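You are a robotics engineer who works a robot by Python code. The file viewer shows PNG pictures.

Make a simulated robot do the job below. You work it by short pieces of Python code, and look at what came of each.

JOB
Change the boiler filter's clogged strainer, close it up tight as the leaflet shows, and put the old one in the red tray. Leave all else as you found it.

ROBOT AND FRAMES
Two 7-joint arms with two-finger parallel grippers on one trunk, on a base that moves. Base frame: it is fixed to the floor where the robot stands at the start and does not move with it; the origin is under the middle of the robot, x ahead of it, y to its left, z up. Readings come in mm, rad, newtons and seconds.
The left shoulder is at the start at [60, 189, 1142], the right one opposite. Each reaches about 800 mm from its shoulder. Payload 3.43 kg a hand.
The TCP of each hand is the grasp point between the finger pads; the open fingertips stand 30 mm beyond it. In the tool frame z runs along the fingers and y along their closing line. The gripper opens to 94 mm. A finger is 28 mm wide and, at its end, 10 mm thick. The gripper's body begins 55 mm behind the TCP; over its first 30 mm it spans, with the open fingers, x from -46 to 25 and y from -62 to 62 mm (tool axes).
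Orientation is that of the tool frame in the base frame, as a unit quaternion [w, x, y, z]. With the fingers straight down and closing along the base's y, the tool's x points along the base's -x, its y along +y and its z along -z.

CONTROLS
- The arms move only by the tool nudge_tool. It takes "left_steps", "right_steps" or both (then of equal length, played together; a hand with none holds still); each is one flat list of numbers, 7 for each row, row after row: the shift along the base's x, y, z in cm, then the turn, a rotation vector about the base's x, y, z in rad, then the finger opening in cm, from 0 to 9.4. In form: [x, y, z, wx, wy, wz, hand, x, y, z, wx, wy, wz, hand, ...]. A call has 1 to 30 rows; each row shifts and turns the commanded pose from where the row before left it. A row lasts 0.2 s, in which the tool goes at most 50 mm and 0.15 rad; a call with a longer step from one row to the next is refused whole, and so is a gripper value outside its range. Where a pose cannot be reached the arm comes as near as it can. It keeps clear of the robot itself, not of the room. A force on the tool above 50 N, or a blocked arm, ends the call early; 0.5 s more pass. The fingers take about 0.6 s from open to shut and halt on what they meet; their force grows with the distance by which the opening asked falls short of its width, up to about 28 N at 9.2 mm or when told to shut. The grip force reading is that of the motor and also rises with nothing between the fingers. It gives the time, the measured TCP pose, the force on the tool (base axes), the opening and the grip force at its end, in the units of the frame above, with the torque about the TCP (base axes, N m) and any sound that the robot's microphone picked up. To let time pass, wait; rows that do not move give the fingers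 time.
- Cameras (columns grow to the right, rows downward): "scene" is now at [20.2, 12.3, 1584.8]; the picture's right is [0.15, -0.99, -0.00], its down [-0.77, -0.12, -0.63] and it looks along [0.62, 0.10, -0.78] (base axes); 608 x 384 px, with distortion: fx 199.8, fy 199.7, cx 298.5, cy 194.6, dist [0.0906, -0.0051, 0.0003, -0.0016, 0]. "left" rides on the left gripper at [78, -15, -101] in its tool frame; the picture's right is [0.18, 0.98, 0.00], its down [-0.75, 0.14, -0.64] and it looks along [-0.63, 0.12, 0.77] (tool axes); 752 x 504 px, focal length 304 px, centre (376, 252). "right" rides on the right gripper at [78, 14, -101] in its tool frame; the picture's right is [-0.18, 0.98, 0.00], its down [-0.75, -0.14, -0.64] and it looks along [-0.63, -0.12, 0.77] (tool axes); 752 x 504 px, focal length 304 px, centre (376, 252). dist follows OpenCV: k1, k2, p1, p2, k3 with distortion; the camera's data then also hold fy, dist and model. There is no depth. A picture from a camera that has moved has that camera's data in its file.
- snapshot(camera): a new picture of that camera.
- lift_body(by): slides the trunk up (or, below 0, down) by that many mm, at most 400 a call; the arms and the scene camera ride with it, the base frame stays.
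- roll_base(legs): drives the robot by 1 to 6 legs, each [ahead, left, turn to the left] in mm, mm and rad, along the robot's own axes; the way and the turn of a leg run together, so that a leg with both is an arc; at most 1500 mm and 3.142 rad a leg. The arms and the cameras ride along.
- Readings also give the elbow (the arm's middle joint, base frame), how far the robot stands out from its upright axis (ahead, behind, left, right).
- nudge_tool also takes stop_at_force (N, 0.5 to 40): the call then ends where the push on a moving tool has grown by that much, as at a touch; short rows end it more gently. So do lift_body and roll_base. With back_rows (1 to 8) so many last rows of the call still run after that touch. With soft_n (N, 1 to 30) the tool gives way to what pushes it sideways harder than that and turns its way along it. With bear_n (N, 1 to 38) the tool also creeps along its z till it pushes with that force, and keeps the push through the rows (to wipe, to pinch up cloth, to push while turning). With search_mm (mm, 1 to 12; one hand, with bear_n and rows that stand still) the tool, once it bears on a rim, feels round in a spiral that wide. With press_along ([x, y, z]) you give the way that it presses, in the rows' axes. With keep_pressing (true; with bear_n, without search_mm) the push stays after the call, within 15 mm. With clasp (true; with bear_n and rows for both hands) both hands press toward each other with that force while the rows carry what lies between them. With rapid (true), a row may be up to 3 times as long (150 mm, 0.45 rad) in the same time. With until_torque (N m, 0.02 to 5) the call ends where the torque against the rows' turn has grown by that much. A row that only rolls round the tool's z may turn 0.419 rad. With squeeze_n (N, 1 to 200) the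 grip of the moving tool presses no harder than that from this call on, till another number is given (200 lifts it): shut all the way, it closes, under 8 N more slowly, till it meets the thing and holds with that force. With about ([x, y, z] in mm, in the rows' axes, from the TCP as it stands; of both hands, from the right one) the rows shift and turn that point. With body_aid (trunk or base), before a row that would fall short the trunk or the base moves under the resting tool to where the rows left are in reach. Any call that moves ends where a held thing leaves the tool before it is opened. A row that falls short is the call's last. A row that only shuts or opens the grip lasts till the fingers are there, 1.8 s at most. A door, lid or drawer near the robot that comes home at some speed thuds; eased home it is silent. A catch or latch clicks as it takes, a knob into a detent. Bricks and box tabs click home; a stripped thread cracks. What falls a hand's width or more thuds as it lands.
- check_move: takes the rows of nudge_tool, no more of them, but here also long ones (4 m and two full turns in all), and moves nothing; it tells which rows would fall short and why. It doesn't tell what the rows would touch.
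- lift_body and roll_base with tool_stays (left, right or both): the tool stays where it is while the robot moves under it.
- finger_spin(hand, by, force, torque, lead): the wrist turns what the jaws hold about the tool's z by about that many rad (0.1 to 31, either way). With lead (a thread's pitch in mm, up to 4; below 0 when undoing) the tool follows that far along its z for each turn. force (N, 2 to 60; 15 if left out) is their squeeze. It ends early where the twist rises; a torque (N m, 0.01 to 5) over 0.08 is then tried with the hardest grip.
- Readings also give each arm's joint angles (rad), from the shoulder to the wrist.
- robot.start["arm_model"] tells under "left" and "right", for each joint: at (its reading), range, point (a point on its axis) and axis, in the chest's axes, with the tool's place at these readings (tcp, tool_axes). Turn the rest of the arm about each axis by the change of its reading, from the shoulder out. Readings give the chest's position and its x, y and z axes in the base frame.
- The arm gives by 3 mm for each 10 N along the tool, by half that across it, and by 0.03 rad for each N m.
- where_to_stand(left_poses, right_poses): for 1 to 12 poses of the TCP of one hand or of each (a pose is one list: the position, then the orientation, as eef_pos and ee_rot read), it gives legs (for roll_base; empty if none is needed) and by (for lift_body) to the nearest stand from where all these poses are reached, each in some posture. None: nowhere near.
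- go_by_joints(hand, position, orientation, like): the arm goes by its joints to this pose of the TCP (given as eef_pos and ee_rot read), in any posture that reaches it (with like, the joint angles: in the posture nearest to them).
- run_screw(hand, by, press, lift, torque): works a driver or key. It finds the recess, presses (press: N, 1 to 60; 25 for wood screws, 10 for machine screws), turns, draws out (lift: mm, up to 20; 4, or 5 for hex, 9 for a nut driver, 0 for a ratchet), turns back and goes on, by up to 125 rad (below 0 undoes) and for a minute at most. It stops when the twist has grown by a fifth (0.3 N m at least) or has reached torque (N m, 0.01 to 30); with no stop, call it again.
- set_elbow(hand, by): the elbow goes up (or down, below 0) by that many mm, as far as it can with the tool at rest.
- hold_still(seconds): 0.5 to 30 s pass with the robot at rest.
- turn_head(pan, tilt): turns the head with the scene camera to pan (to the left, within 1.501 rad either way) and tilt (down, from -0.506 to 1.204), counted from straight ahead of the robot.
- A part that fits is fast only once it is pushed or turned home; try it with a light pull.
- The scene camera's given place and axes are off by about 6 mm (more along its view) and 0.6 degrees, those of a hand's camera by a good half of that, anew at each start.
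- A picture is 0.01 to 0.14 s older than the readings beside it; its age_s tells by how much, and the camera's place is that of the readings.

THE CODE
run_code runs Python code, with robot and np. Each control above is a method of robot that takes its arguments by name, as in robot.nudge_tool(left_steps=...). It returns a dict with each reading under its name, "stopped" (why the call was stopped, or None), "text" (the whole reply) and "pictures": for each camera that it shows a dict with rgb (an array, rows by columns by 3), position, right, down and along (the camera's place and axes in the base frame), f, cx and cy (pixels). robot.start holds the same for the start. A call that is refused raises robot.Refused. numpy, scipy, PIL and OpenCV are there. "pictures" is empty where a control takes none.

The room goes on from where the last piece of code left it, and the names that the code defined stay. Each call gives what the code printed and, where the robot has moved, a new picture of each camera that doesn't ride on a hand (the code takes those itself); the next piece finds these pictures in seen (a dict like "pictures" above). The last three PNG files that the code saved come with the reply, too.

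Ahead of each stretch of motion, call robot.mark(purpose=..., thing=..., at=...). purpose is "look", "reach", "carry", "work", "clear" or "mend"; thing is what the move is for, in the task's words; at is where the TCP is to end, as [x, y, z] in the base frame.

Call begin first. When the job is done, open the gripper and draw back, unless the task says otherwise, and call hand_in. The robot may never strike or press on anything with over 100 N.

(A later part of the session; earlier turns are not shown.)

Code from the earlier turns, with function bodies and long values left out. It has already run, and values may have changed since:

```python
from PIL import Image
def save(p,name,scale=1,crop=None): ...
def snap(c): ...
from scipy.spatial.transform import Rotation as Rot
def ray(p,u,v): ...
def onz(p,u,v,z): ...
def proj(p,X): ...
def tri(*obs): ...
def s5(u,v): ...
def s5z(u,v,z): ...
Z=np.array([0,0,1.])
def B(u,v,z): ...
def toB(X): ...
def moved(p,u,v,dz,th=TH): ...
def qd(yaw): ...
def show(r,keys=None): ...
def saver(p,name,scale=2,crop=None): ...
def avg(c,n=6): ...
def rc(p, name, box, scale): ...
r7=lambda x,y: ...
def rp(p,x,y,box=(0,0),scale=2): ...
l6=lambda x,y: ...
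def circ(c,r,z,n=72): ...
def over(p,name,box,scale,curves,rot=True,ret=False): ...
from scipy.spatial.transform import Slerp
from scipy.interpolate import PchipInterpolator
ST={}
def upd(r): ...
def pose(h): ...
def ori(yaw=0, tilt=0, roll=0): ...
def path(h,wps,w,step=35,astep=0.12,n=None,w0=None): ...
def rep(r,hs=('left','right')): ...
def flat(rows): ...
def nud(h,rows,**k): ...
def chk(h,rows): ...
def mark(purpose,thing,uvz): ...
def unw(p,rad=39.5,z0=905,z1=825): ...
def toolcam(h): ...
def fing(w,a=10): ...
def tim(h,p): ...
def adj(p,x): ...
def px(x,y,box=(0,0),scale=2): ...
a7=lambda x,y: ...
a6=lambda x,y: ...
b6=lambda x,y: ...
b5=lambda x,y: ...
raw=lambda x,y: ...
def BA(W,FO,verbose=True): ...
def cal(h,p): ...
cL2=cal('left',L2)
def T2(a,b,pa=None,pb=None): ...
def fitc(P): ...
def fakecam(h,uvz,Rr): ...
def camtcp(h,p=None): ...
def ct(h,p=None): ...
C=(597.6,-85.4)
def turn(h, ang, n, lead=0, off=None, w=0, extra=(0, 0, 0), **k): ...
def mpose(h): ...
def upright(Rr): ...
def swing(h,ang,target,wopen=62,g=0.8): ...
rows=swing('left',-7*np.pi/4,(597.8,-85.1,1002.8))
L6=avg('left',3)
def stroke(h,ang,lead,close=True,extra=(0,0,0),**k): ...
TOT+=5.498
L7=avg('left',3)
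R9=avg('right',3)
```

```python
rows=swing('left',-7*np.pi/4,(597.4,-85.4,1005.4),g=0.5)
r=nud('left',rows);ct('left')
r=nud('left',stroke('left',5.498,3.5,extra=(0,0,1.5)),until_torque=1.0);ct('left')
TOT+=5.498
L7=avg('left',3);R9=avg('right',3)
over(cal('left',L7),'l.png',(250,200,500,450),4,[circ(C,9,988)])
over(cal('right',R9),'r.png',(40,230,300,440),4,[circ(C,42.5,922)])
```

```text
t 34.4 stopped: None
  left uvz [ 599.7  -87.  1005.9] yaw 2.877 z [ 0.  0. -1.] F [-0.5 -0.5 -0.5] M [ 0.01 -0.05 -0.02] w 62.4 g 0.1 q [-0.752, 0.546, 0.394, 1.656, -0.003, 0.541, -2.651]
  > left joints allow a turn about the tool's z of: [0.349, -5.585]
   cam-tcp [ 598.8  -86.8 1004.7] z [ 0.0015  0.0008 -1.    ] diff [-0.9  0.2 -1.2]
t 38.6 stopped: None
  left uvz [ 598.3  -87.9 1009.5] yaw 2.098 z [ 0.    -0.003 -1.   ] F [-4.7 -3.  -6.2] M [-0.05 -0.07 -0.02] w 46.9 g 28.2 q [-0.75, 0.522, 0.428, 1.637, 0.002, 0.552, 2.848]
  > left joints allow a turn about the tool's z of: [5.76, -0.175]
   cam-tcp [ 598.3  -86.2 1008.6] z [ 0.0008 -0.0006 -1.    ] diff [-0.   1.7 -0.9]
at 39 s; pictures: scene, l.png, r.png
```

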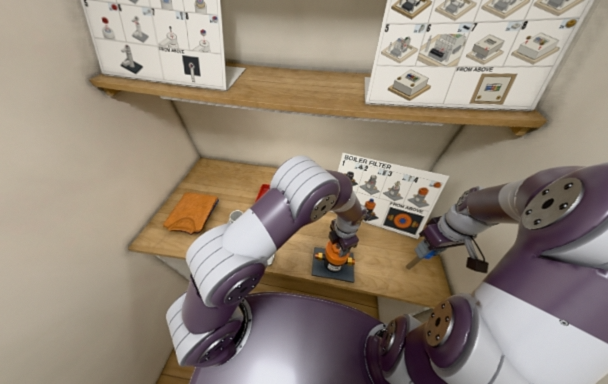

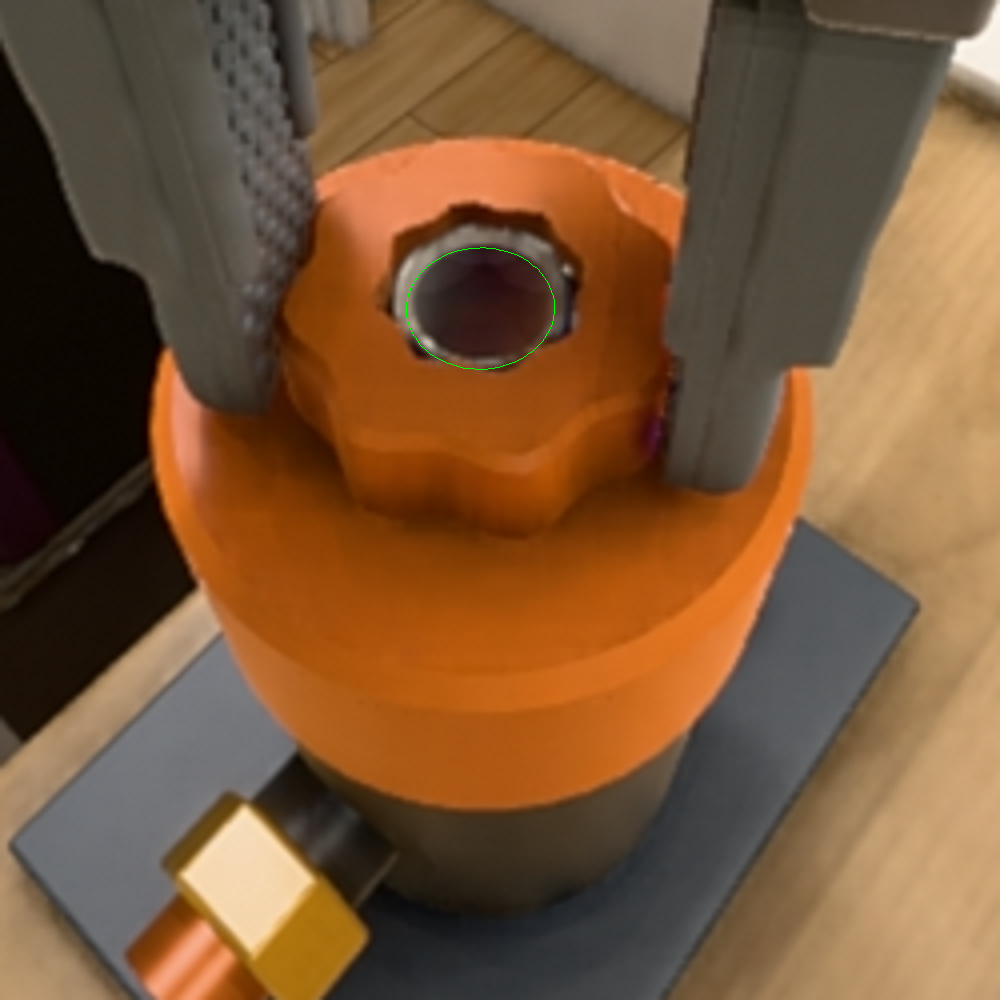

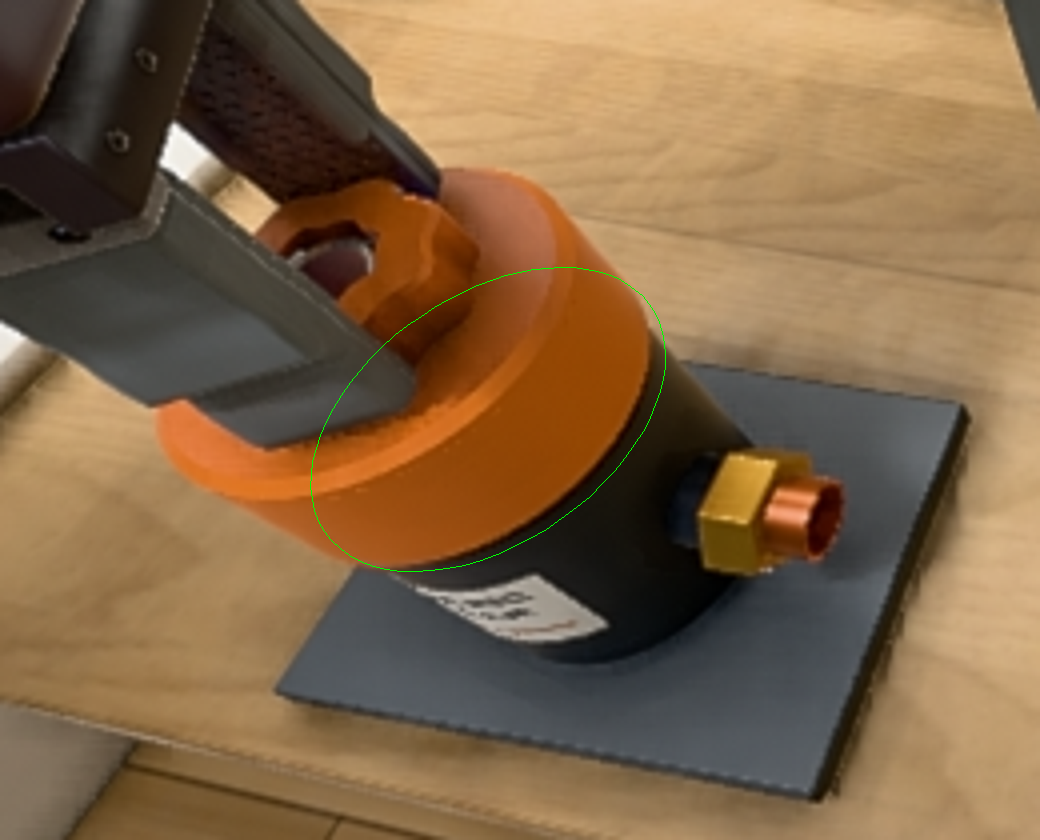

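```python
def swing(h,ang,target,wopen=62,g=0.5):
    p,Rr=mpose(h);F=np.array(ST[h+'_ft_force']);p=p-F*np.array([.15,.15,.3])
    d=(B(*target)-p)/10;t=upright(Rr)*g
    s=np.sign(ang);rest=ang-s*0.2;n=int(np.ceil(abs(rest)/0.41))
    rows=[[0,0,0,0,0,0,wopen/10],[*d,t[0],t[1],s*0.1,wopen/10]]+[[0,0,0,0,0,rest/n,wopen/10]]*n+[[0,0,0,0,0,s*0.1,wopen/10]]
    return np.array(rows)
r=nud('left',swing('left',-7*np.pi/4,(597.4,-85.6,1008.6)));ct('left')
r=nud('left',stroke('left',5.498,3.5,extra=(0,0,1.5)),until_torque=1.0);ct('left')
TOT+=5.498
L7=avg('left',3);R9=avg('right',3)
over(cal('left',L7),'l.png',(250,200,500,450),4,[circ(C,9,988)])
over(cal('right',R9),'r.png',(40,230,300,440),4,[circ(C,42.5,922)])
```

```text
t 43.1 stopped: None
  left uvz [ 597.3  -85.  1007.1] yaw 2.883 z [-0.002  0.002 -1.   ] F [ 0.6 -0.3  0.4] M [ 0.    0.01 -0.05] w 62.2 g 0.0 q [-0.75, 0.506, 0.457, 1.623, -0.002, 0.559, -2.646]
  > left joints allow a turn about the tool's z of: [0.349, -5.585]
   cam-tcp [ 596.1  -84.5 1008.5] z [-0.0043  0.0022 -1.    ] diff [-1.2  0.4  1.4]
t 47.4 stopped: None
  left uvz [ 598.1  -84.7 1012. ] yaw 2.099 z [ 0.001  0.002 -1.   ] F [ 0.  -0.4  0. ] M [-0.02 -0.04  0.01] w 48.5 g 27.8 q [-0.752, 0.485, 0.475, 1.611, 0.0, 0.572, 2.852]
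  > left joints allow a turn about the tool's z of: [5.76, -0.175]
   cam-tcp [ 596.6  -84.5 1012.3] z [ 0.0002  0.003  -1.    ] diff [-1.6  0.3  0.3]
at 47 s; pictures: scene, l.png, r.png
```

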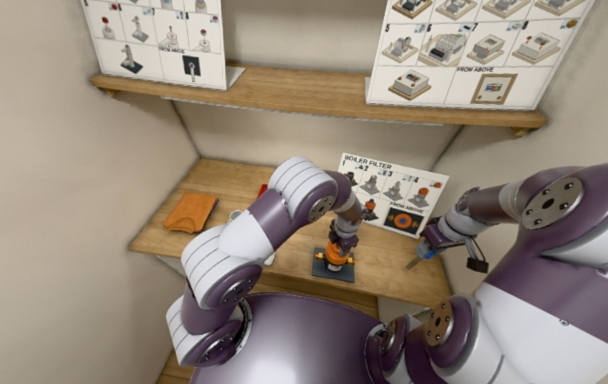

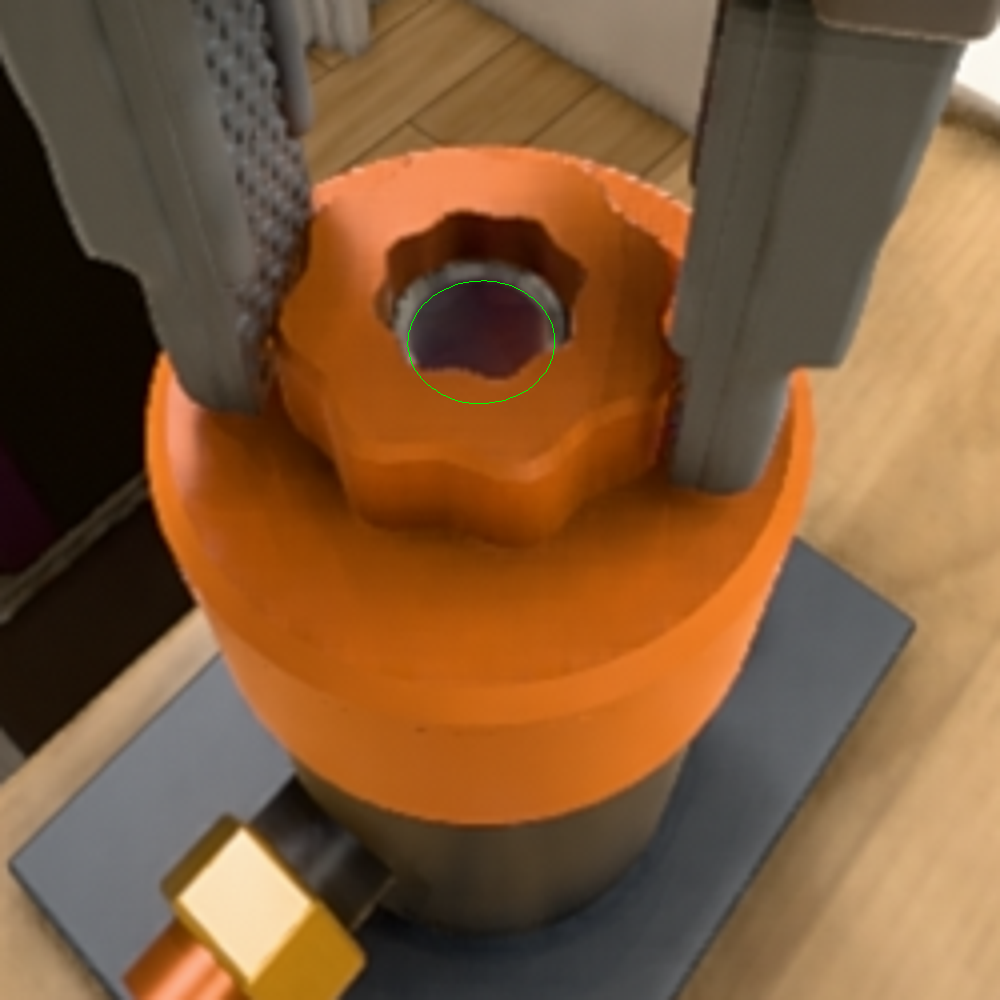

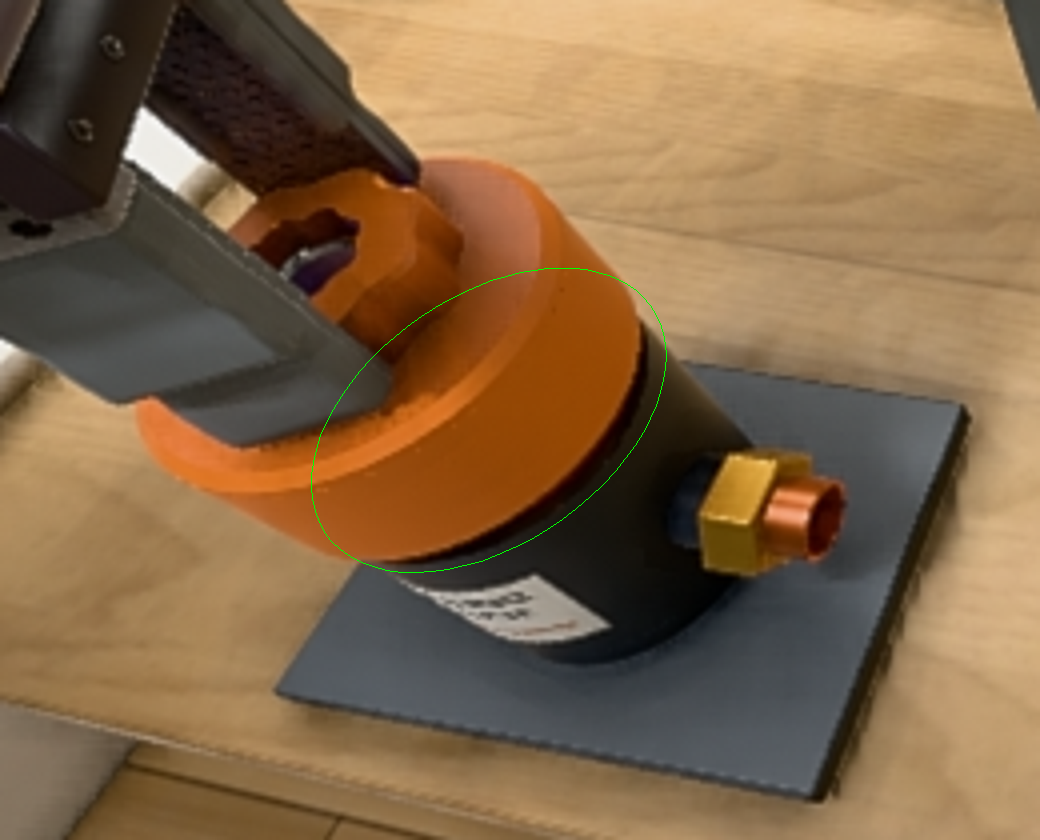

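```python
mark('carry','orange cap',(*C,1087))
r=nud('left',[[0,0,0.4,0,0,0,0]]*3,stop_at_force=6)
if r['stopped'] is None:
    r=nud('left',[[0,0,d,0,0,0,0] for d in (1,1.6,1.6,1.4,0.8)]);ct('left')
L8=avg('left',3);R10=avg('right',5)
saver(L8,'l.png')
over(cal('right',R10),'r.png',(0,190,300,440),5,[])
```

```text
t 48.5 stopped: None
  left uvz [ 597.1  -86.6 1023.5] yaw 2.098 z [ 0.001  0.002 -1.   ] F [ 0.3 -0.1 -1.7] M [0.03 0.   0.03] w 48.5 g 27.8 q [-0.754, 0.463, 0.463, 1.616, -0.002, 0.6, 2.852]
  > left joints allow a turn about the tool's z of: [5.76, -0.175]
t 50.1 stopped: None
  left uvz [ 597.1  -83.  1087.9] yaw 2.098 z [ 0.001  0.002 -1.   ] F [ 0.7 -0.8 -0.7] M [-0.01  0.    0.  ] w 48.5 g 27.4 q [-0.749, 0.349, 0.393, 1.641, -0.002, 0.759, 2.847]
  > left joints allow a turn about the tool's z of: [5.76, -0.175]
   cam-tcp [ 595.7  -82.9 1087.5] z [-0.0029  0.0018 -1.    ] diff [-1.4  0.1 -0.4]
at 50 s; pictures: scene, l.png, r.png
```

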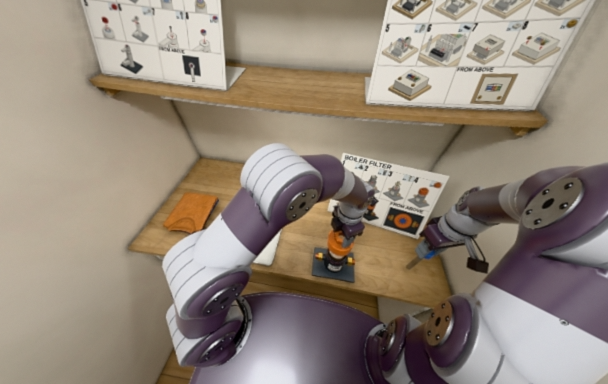

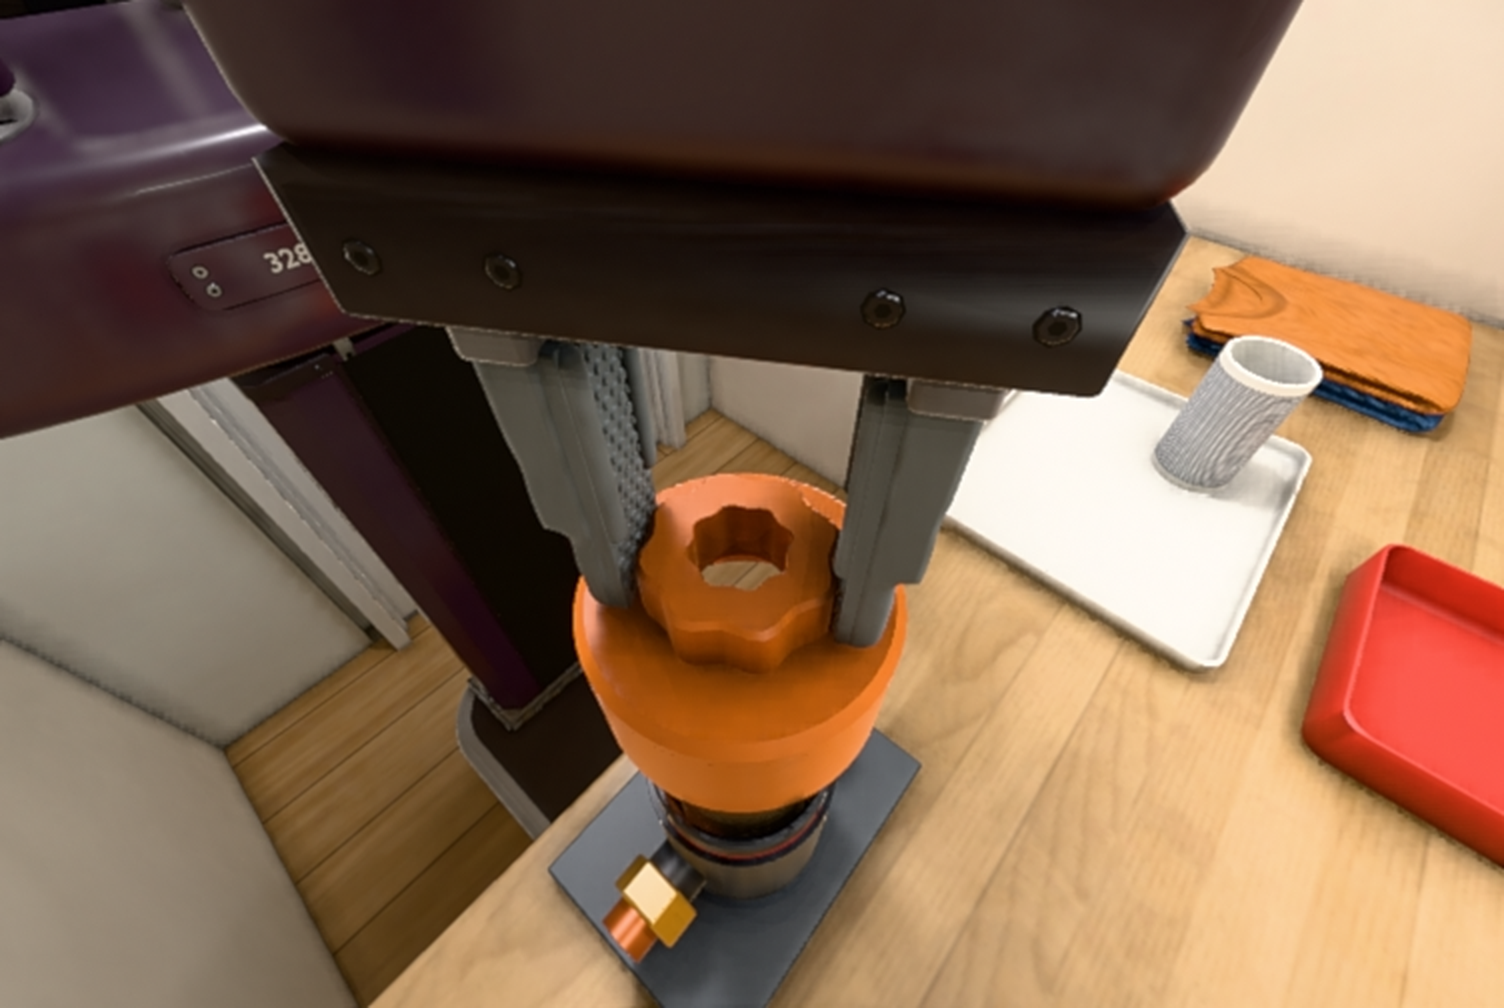

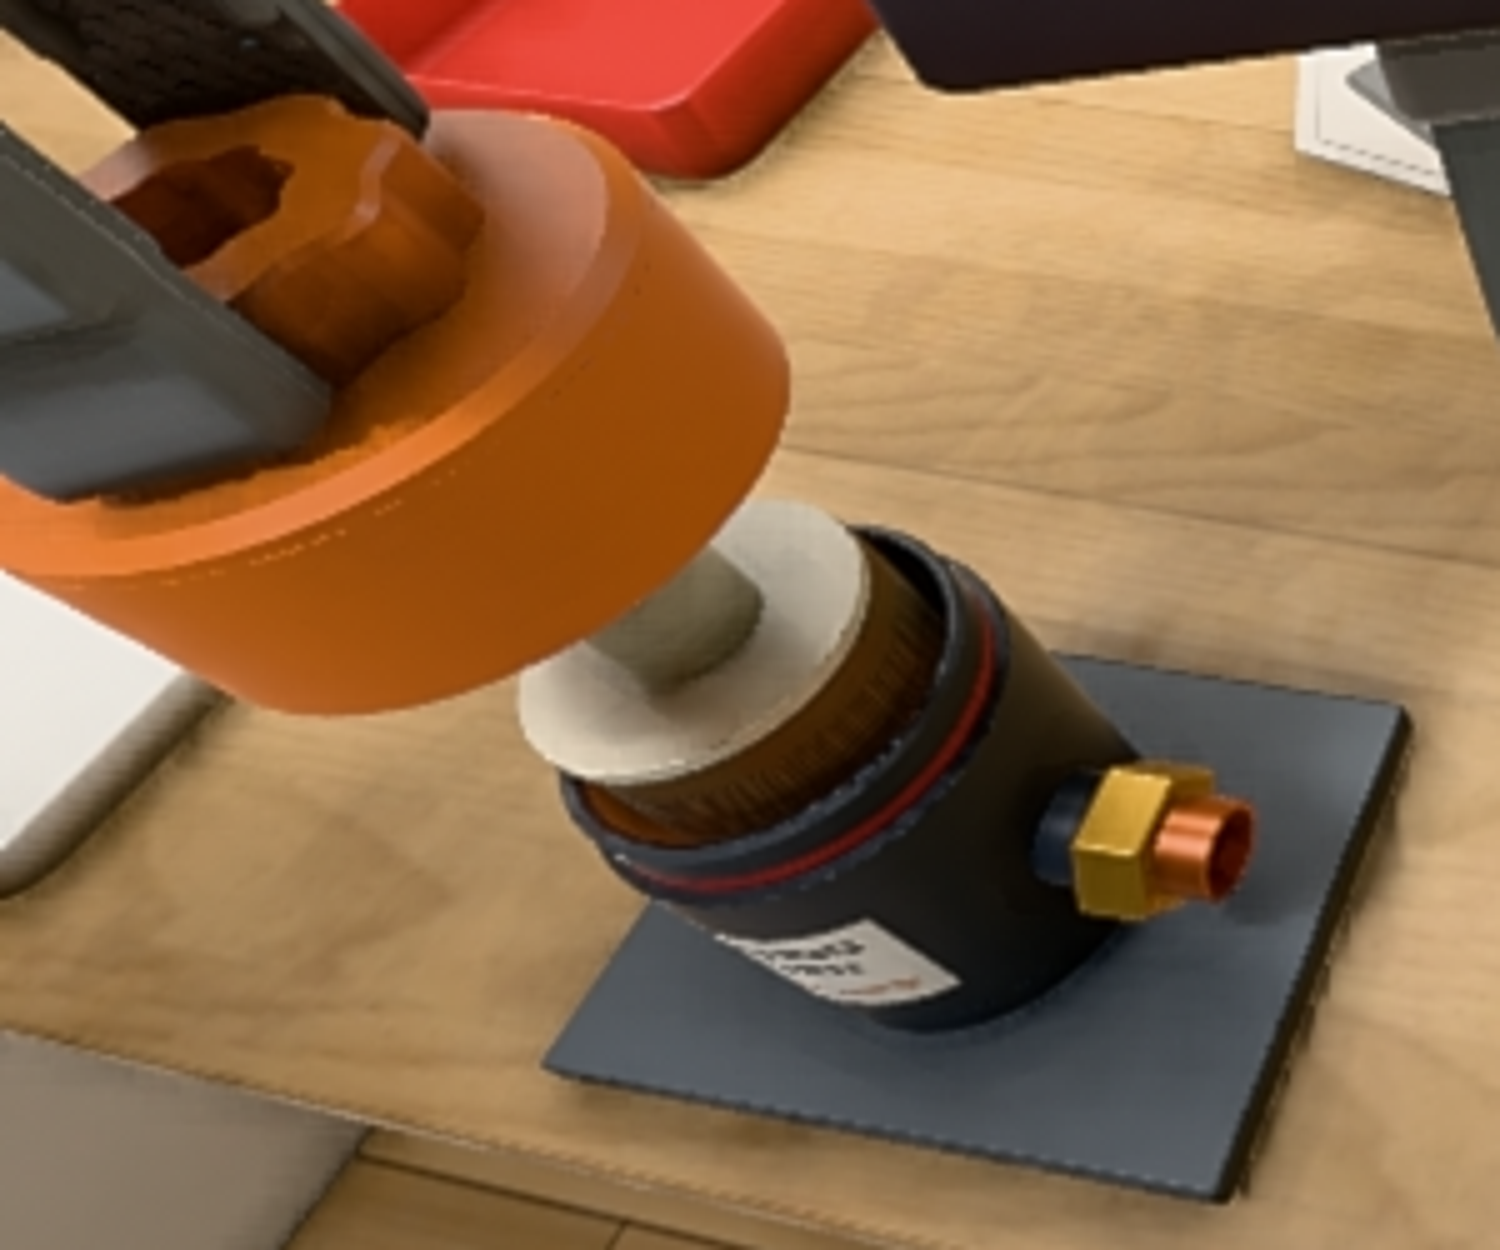

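```python
def pose(h):
    q=ST[h+'_ee_rot'];p=np.array(ST[h+'_eef_pos'],float);R0=Rot.from_quat([q[1],q[2],q[3],q[0]])
    return p,R0
def path(h,wps,w,step=35,astep=0.12,n=None,w0=None,start=None):
    p0,R0=start or mpose(h)
    P=[p0]+[B(*x[0]) for x in wps];Rs=[R0]
    for x in wps: Rs.append(x[1] if x[1] is not None else Rs[-1])
    seg=[max(np.linalg.norm(P[i+1]-P[i])/step,(Rs[i+1]*Rs[i].inv()).magnitude()/astep,1e-3) for i in range(len(wps))]
    T=np.r_[0,np.cumsum(seg)]
    f=PchipInterpolator(T,np.array(P)) if len(P)>2 else (lambda t: P[0]+np.outer(t/T[-1],P[1]-P[0]))
    sl=Slerp(T,Rot.concatenate(Rs))
    N=n or int(np.ceil(T[-1]))+1
    while True:
        wt=np.ones(N)
        if N>=3: wt[0]=.55;wt[-1]=.45
        t=np.clip(np.r_[0,np.cumsum(wt)]/wt.sum()*T[-1],0,T[-1])
        X=f(t);Q=sl(t);rows=[]
        for i in range(N):
            ww=w if w0 is None else w0+(w-w0)*min(1,(i+1)/max(1,N*0.6))
            rows.append([*((X[i+1]-X[i])/10),*(Q[i+1]*Q[i].inv()).as_rotvec(),ww/10])
        rows=np.array(rows)
        if np.linalg.norm(rows[:,:3],axis=1).max()<4.95 and np.linalg.norm(rows[:,3:6],axis=1).max()<0.148: return rows
        N+=1
CAPP=(607,232)
CY=2.099-np.pi/2
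mark('carry','orange cap',(*CAPP,906))
rows=path('left',[((599,20,1082),ori(1.65)),((605,190,1000),ori(0.9)),((*CAPP,918),ori(CY))],0,astep=0.135)
t=chk('left',rows)
if 'every row' in t:
    r=nud('left',rows);ct('left')
    r=nud('left',[[0,0,-0.3,0,0,0,0]]*7,stop_at_force=3);ct('left')
L9=avg('left',3);R11=avg('right',5)
saver(L9,'l.png')
over(cal('right',R11),'r.png',(40,230,300,440),5,[])
```

```text
every row is in reach
t 53.3 stopped: None
  left uvz [608.2 231.1 917.2] yaw 0.527 z [-0.001 -0.004 -1.   ] F [ 0.3  0.  -1. ] M [-0.01  0.02 -0.01] w 48.5 g 28.2 q [0.143, 0.485, 0.73, 1.796, 0.031, 0.131, 0.351]
  > left joints allow a turn about the tool's z of: [3.316, -2.618]
   cam-tcp [607.3 231.3 917.8] z [ 0.0018 -0.0027 -1.    ] diff [-0.9  0.2  0.6]
t 55.4 stopped: stopped in row 7 (left hand): the force on the tool changed by as much as was asked; the commanded pose now lies on the row's line, as far along as the tool got
  left uvz [608.6 229.8 900.4] yaw 0.527 z [-0.004 -0.003 -1.   ] F [-0.2 -0.3 -0.6] M [ 0.02 -0.01 -0.01] w 48.6 g 27.7 q [0.14, 0.538, 0.745, 1.759, 0.038, 0.101, 0.349]
  > left joints allow a turn about the tool's z of: [3.316, -5.411]
  > stopped in row 7 (left hand): the force on the tool changed by as much as was asked; the commanded pose now lies on the row's line, as far along as the tool got
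   cam-tcp [605.6 231.9 901.3] z [-0.0021 -0.0032 -1.    ] diff [-3.1  2.1  0.9]
at 55 s; pictures: scene, l.png, r.png
```

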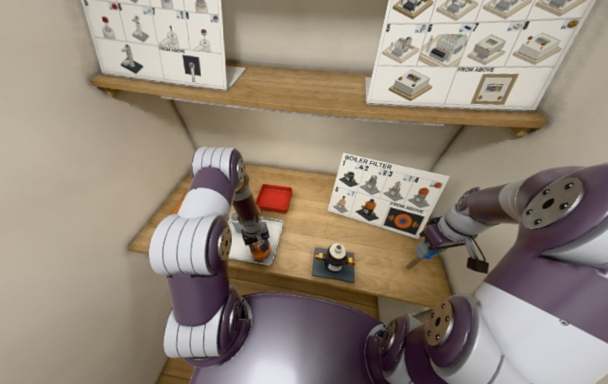

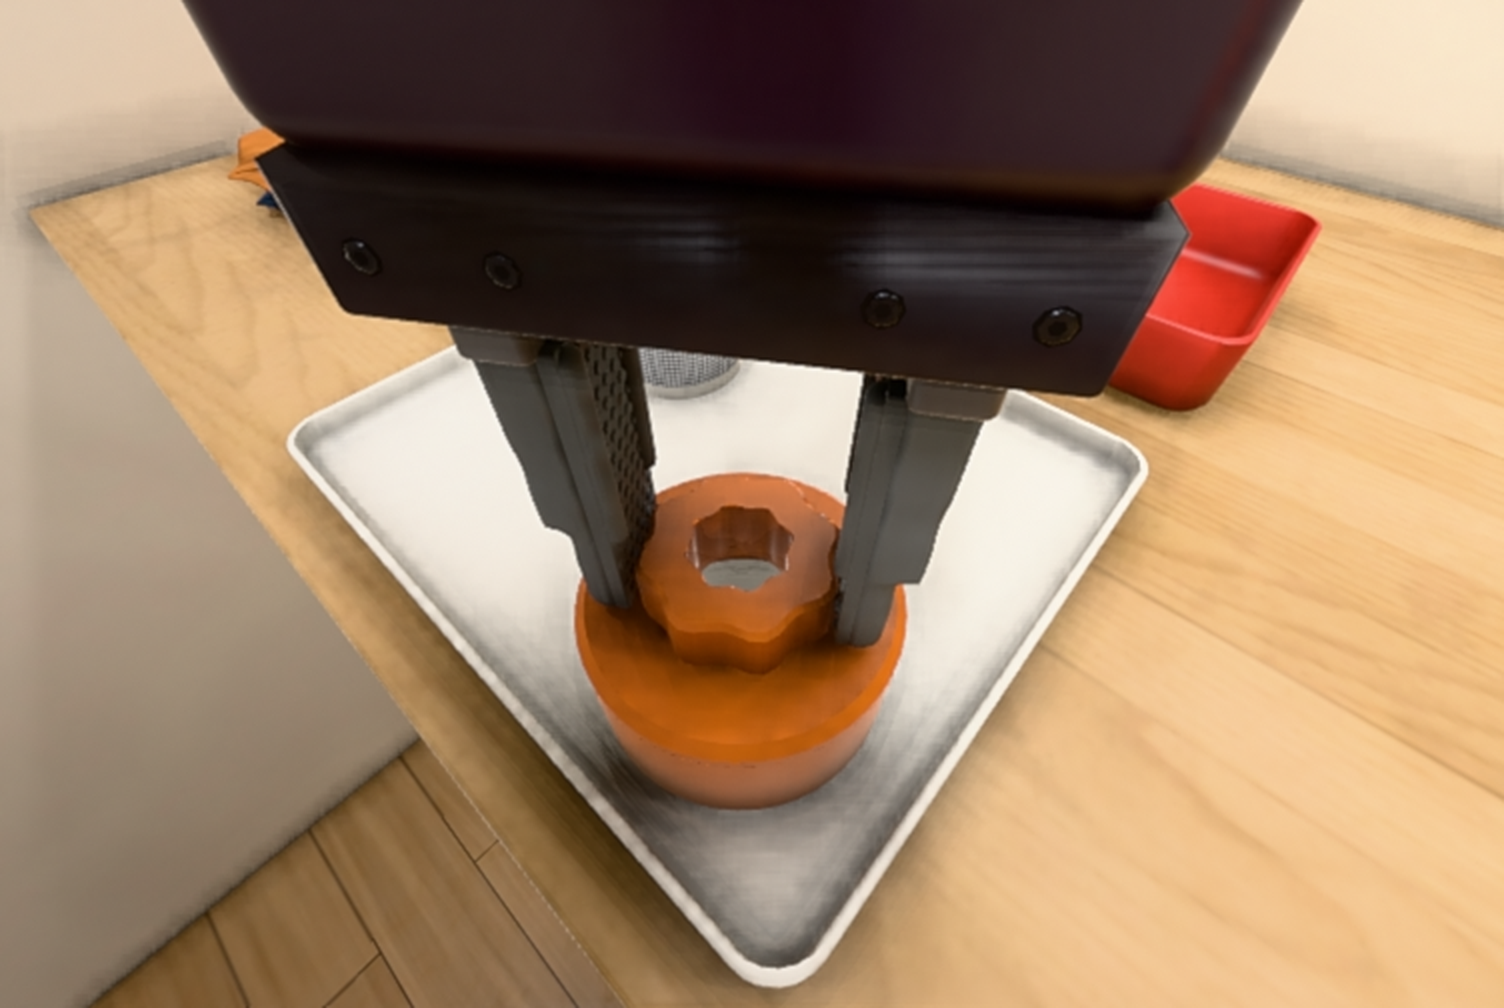

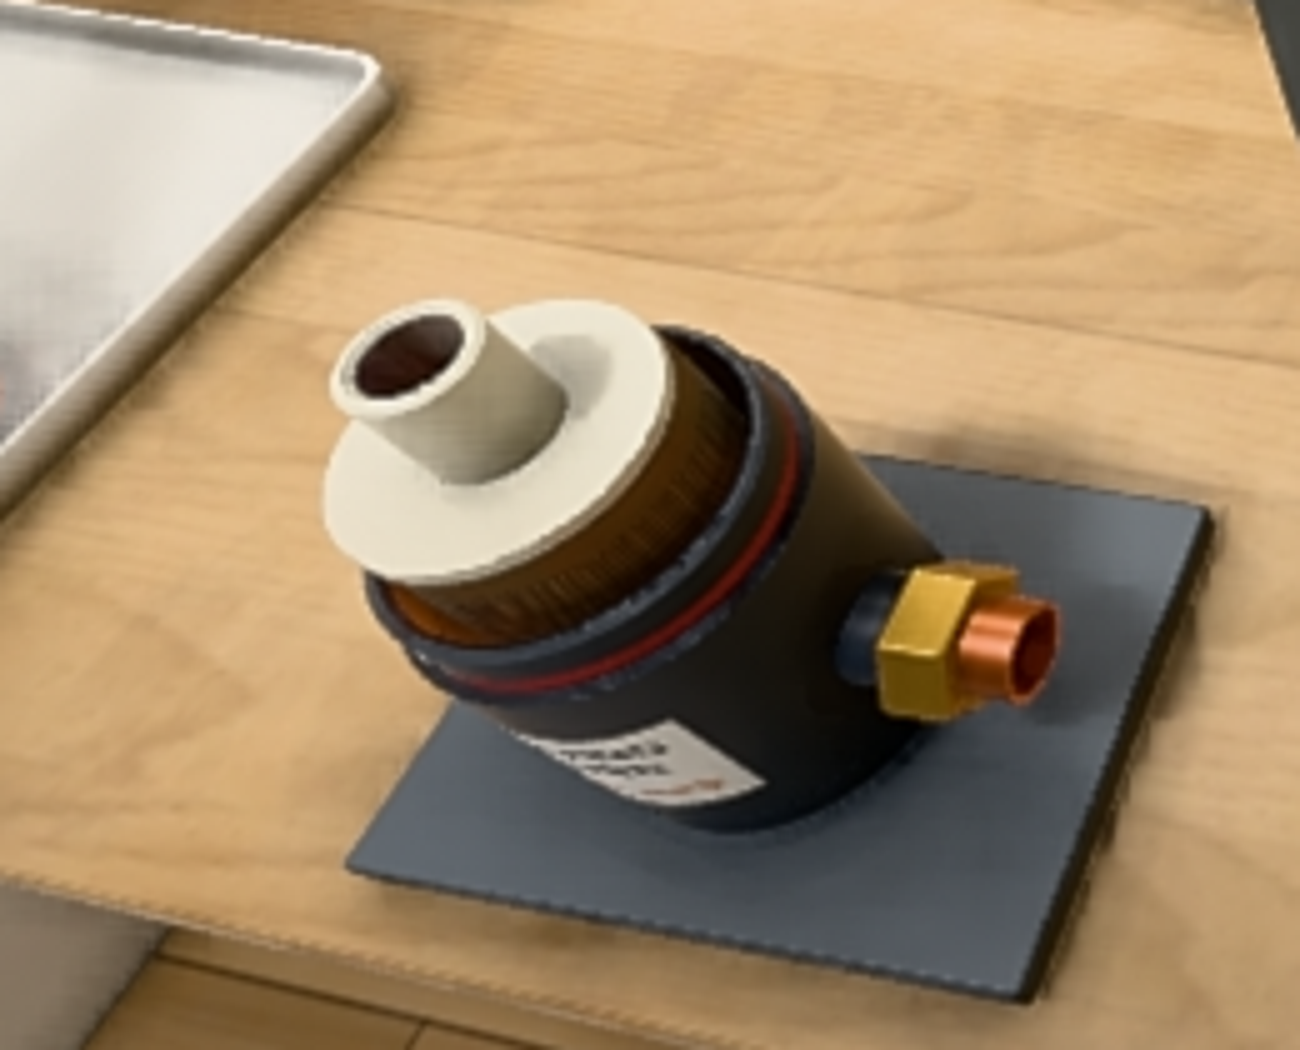

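```python
cR11=cal('right',R11)
cv=[circ(C,12,988),circ(C,12,960),circ(C,30,960),circ(C,30,957),circ(C,34.5,934),circ(C,31.5,934)]
over(cR11,'r.png',(90,275,230,385),9,cv)
N0=(699.5,350.5)
o=Image.new('RGB',(2000,900))
cvn=[circ(N0,28,930),circ(N0,28,822)]
o.paste(over(cL2,'',(190,290,290,380),10,cvn,ret=True),(0,0))
o.paste(over(cal('left',L8),'',(565,160,675,255),9,cvn,ret=True),(1000,0));o.save('l.png')
```

```text
at 55 s; pictures: r.png, l.png
```

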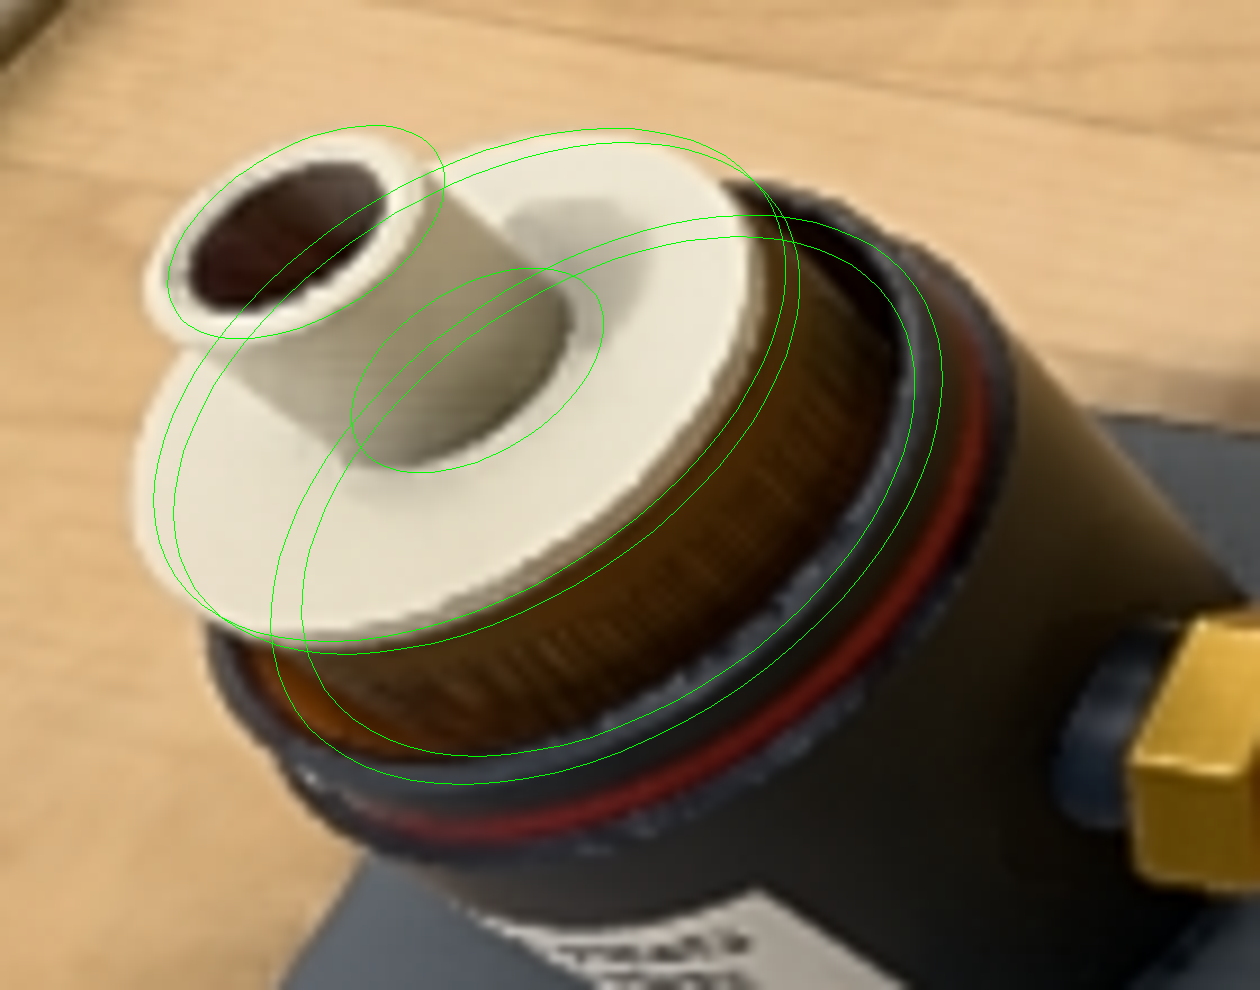

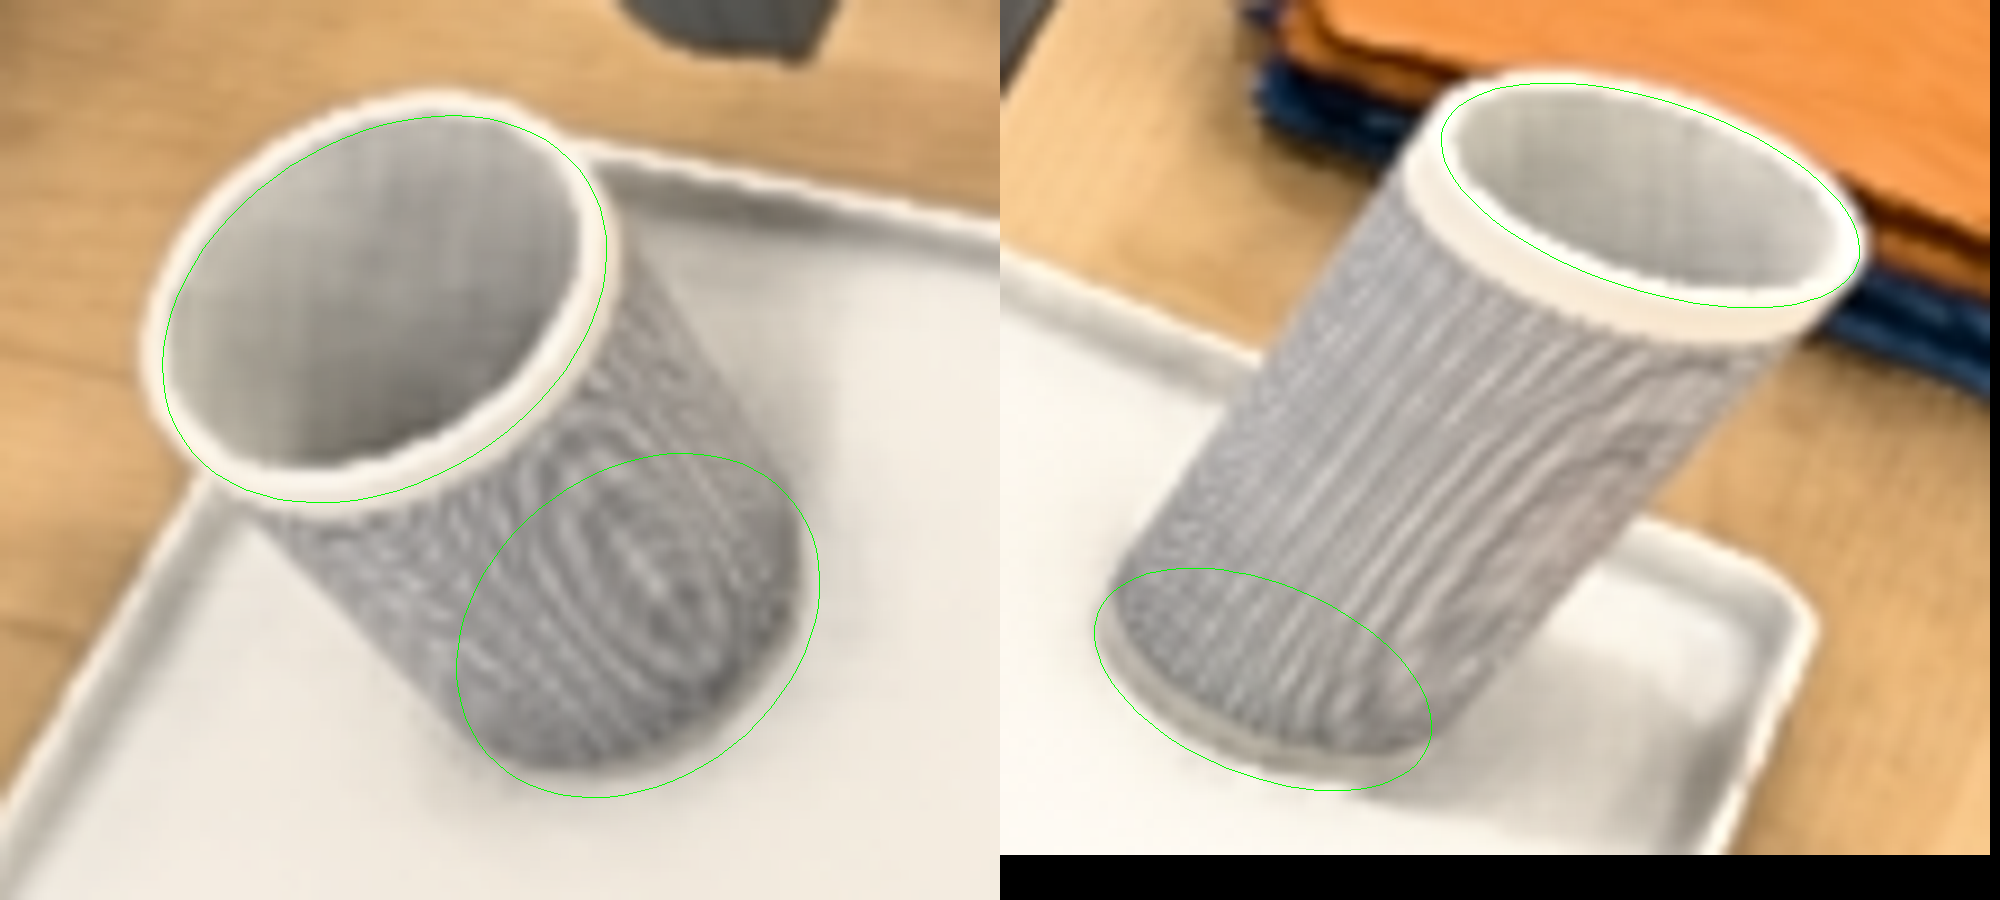

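```python
CAPPOS=toB(mpose('left')[0]);print(CAPPOS)
mark('clear','orange cap',(607,225,960))
r=nud('left',[[0,0,0,0,0,0,6.4]])
mark('reach','old strainer',(*C,1025))
rows=path('left',[((607,226,955),ori(0.5)),((603,120,1022),ori(0.3)),((597,-60,1036),ori(0.02)),((596.5,-84.5,1024),ori())],78,w0=64)
t=chk('left',rows)
if 'every row' in t:
    r=nud('left',rows);ct('left')
L10=avg('left',4);R12=avg('right',4)
cv=[circ(C,12,988),circ(C,29.5,962),circ(C,36,939)]
over(cal('left',L10),'l.png',(250,200,500,450),5,cv)
over(cal('right',R12),'r.png',(0,190,300,440),4,cv)
```

```text
[607.10157999 230.81451373 900.8543112 ]
t 55.9 stopped: None
  left uvz [608.4 230.3 900.7] yaw 0.527 z [-0.004 -0.003 -1.   ] F [-0.8  0.  -1.5] M [ 0.01 -0.02  0.03] w 64.2 g 0.0 q [0.141, 0.538, 0.744, 1.759, 0.035, 0.103, 0.351]
  > left joints allow a turn about the tool's z of: [3.316, -5.411]
every row is in reach
t 59.1 stopped: None
  left uvz [ 597.7  -85.  1024. ] yaw 0.001 z [-0.006 -0.001 -1.   ] F [-0.8  0.8 -0.1] M [0.02 0.01 0.03] w 78.4 g 0.0 q [-0.752, 0.461, 0.466, 1.614, 0.007, 0.602, 0.75]
  > left joints allow a turn about the tool's z of: [3.665, -2.269]
   cam-tcp [ 597.9  -84.1 1024.5] z [-0.0036 -0.0008 -1.    ] diff [0.2 0.8 0.5]
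at 59 s; pictures: scene, l.png, r.png
```

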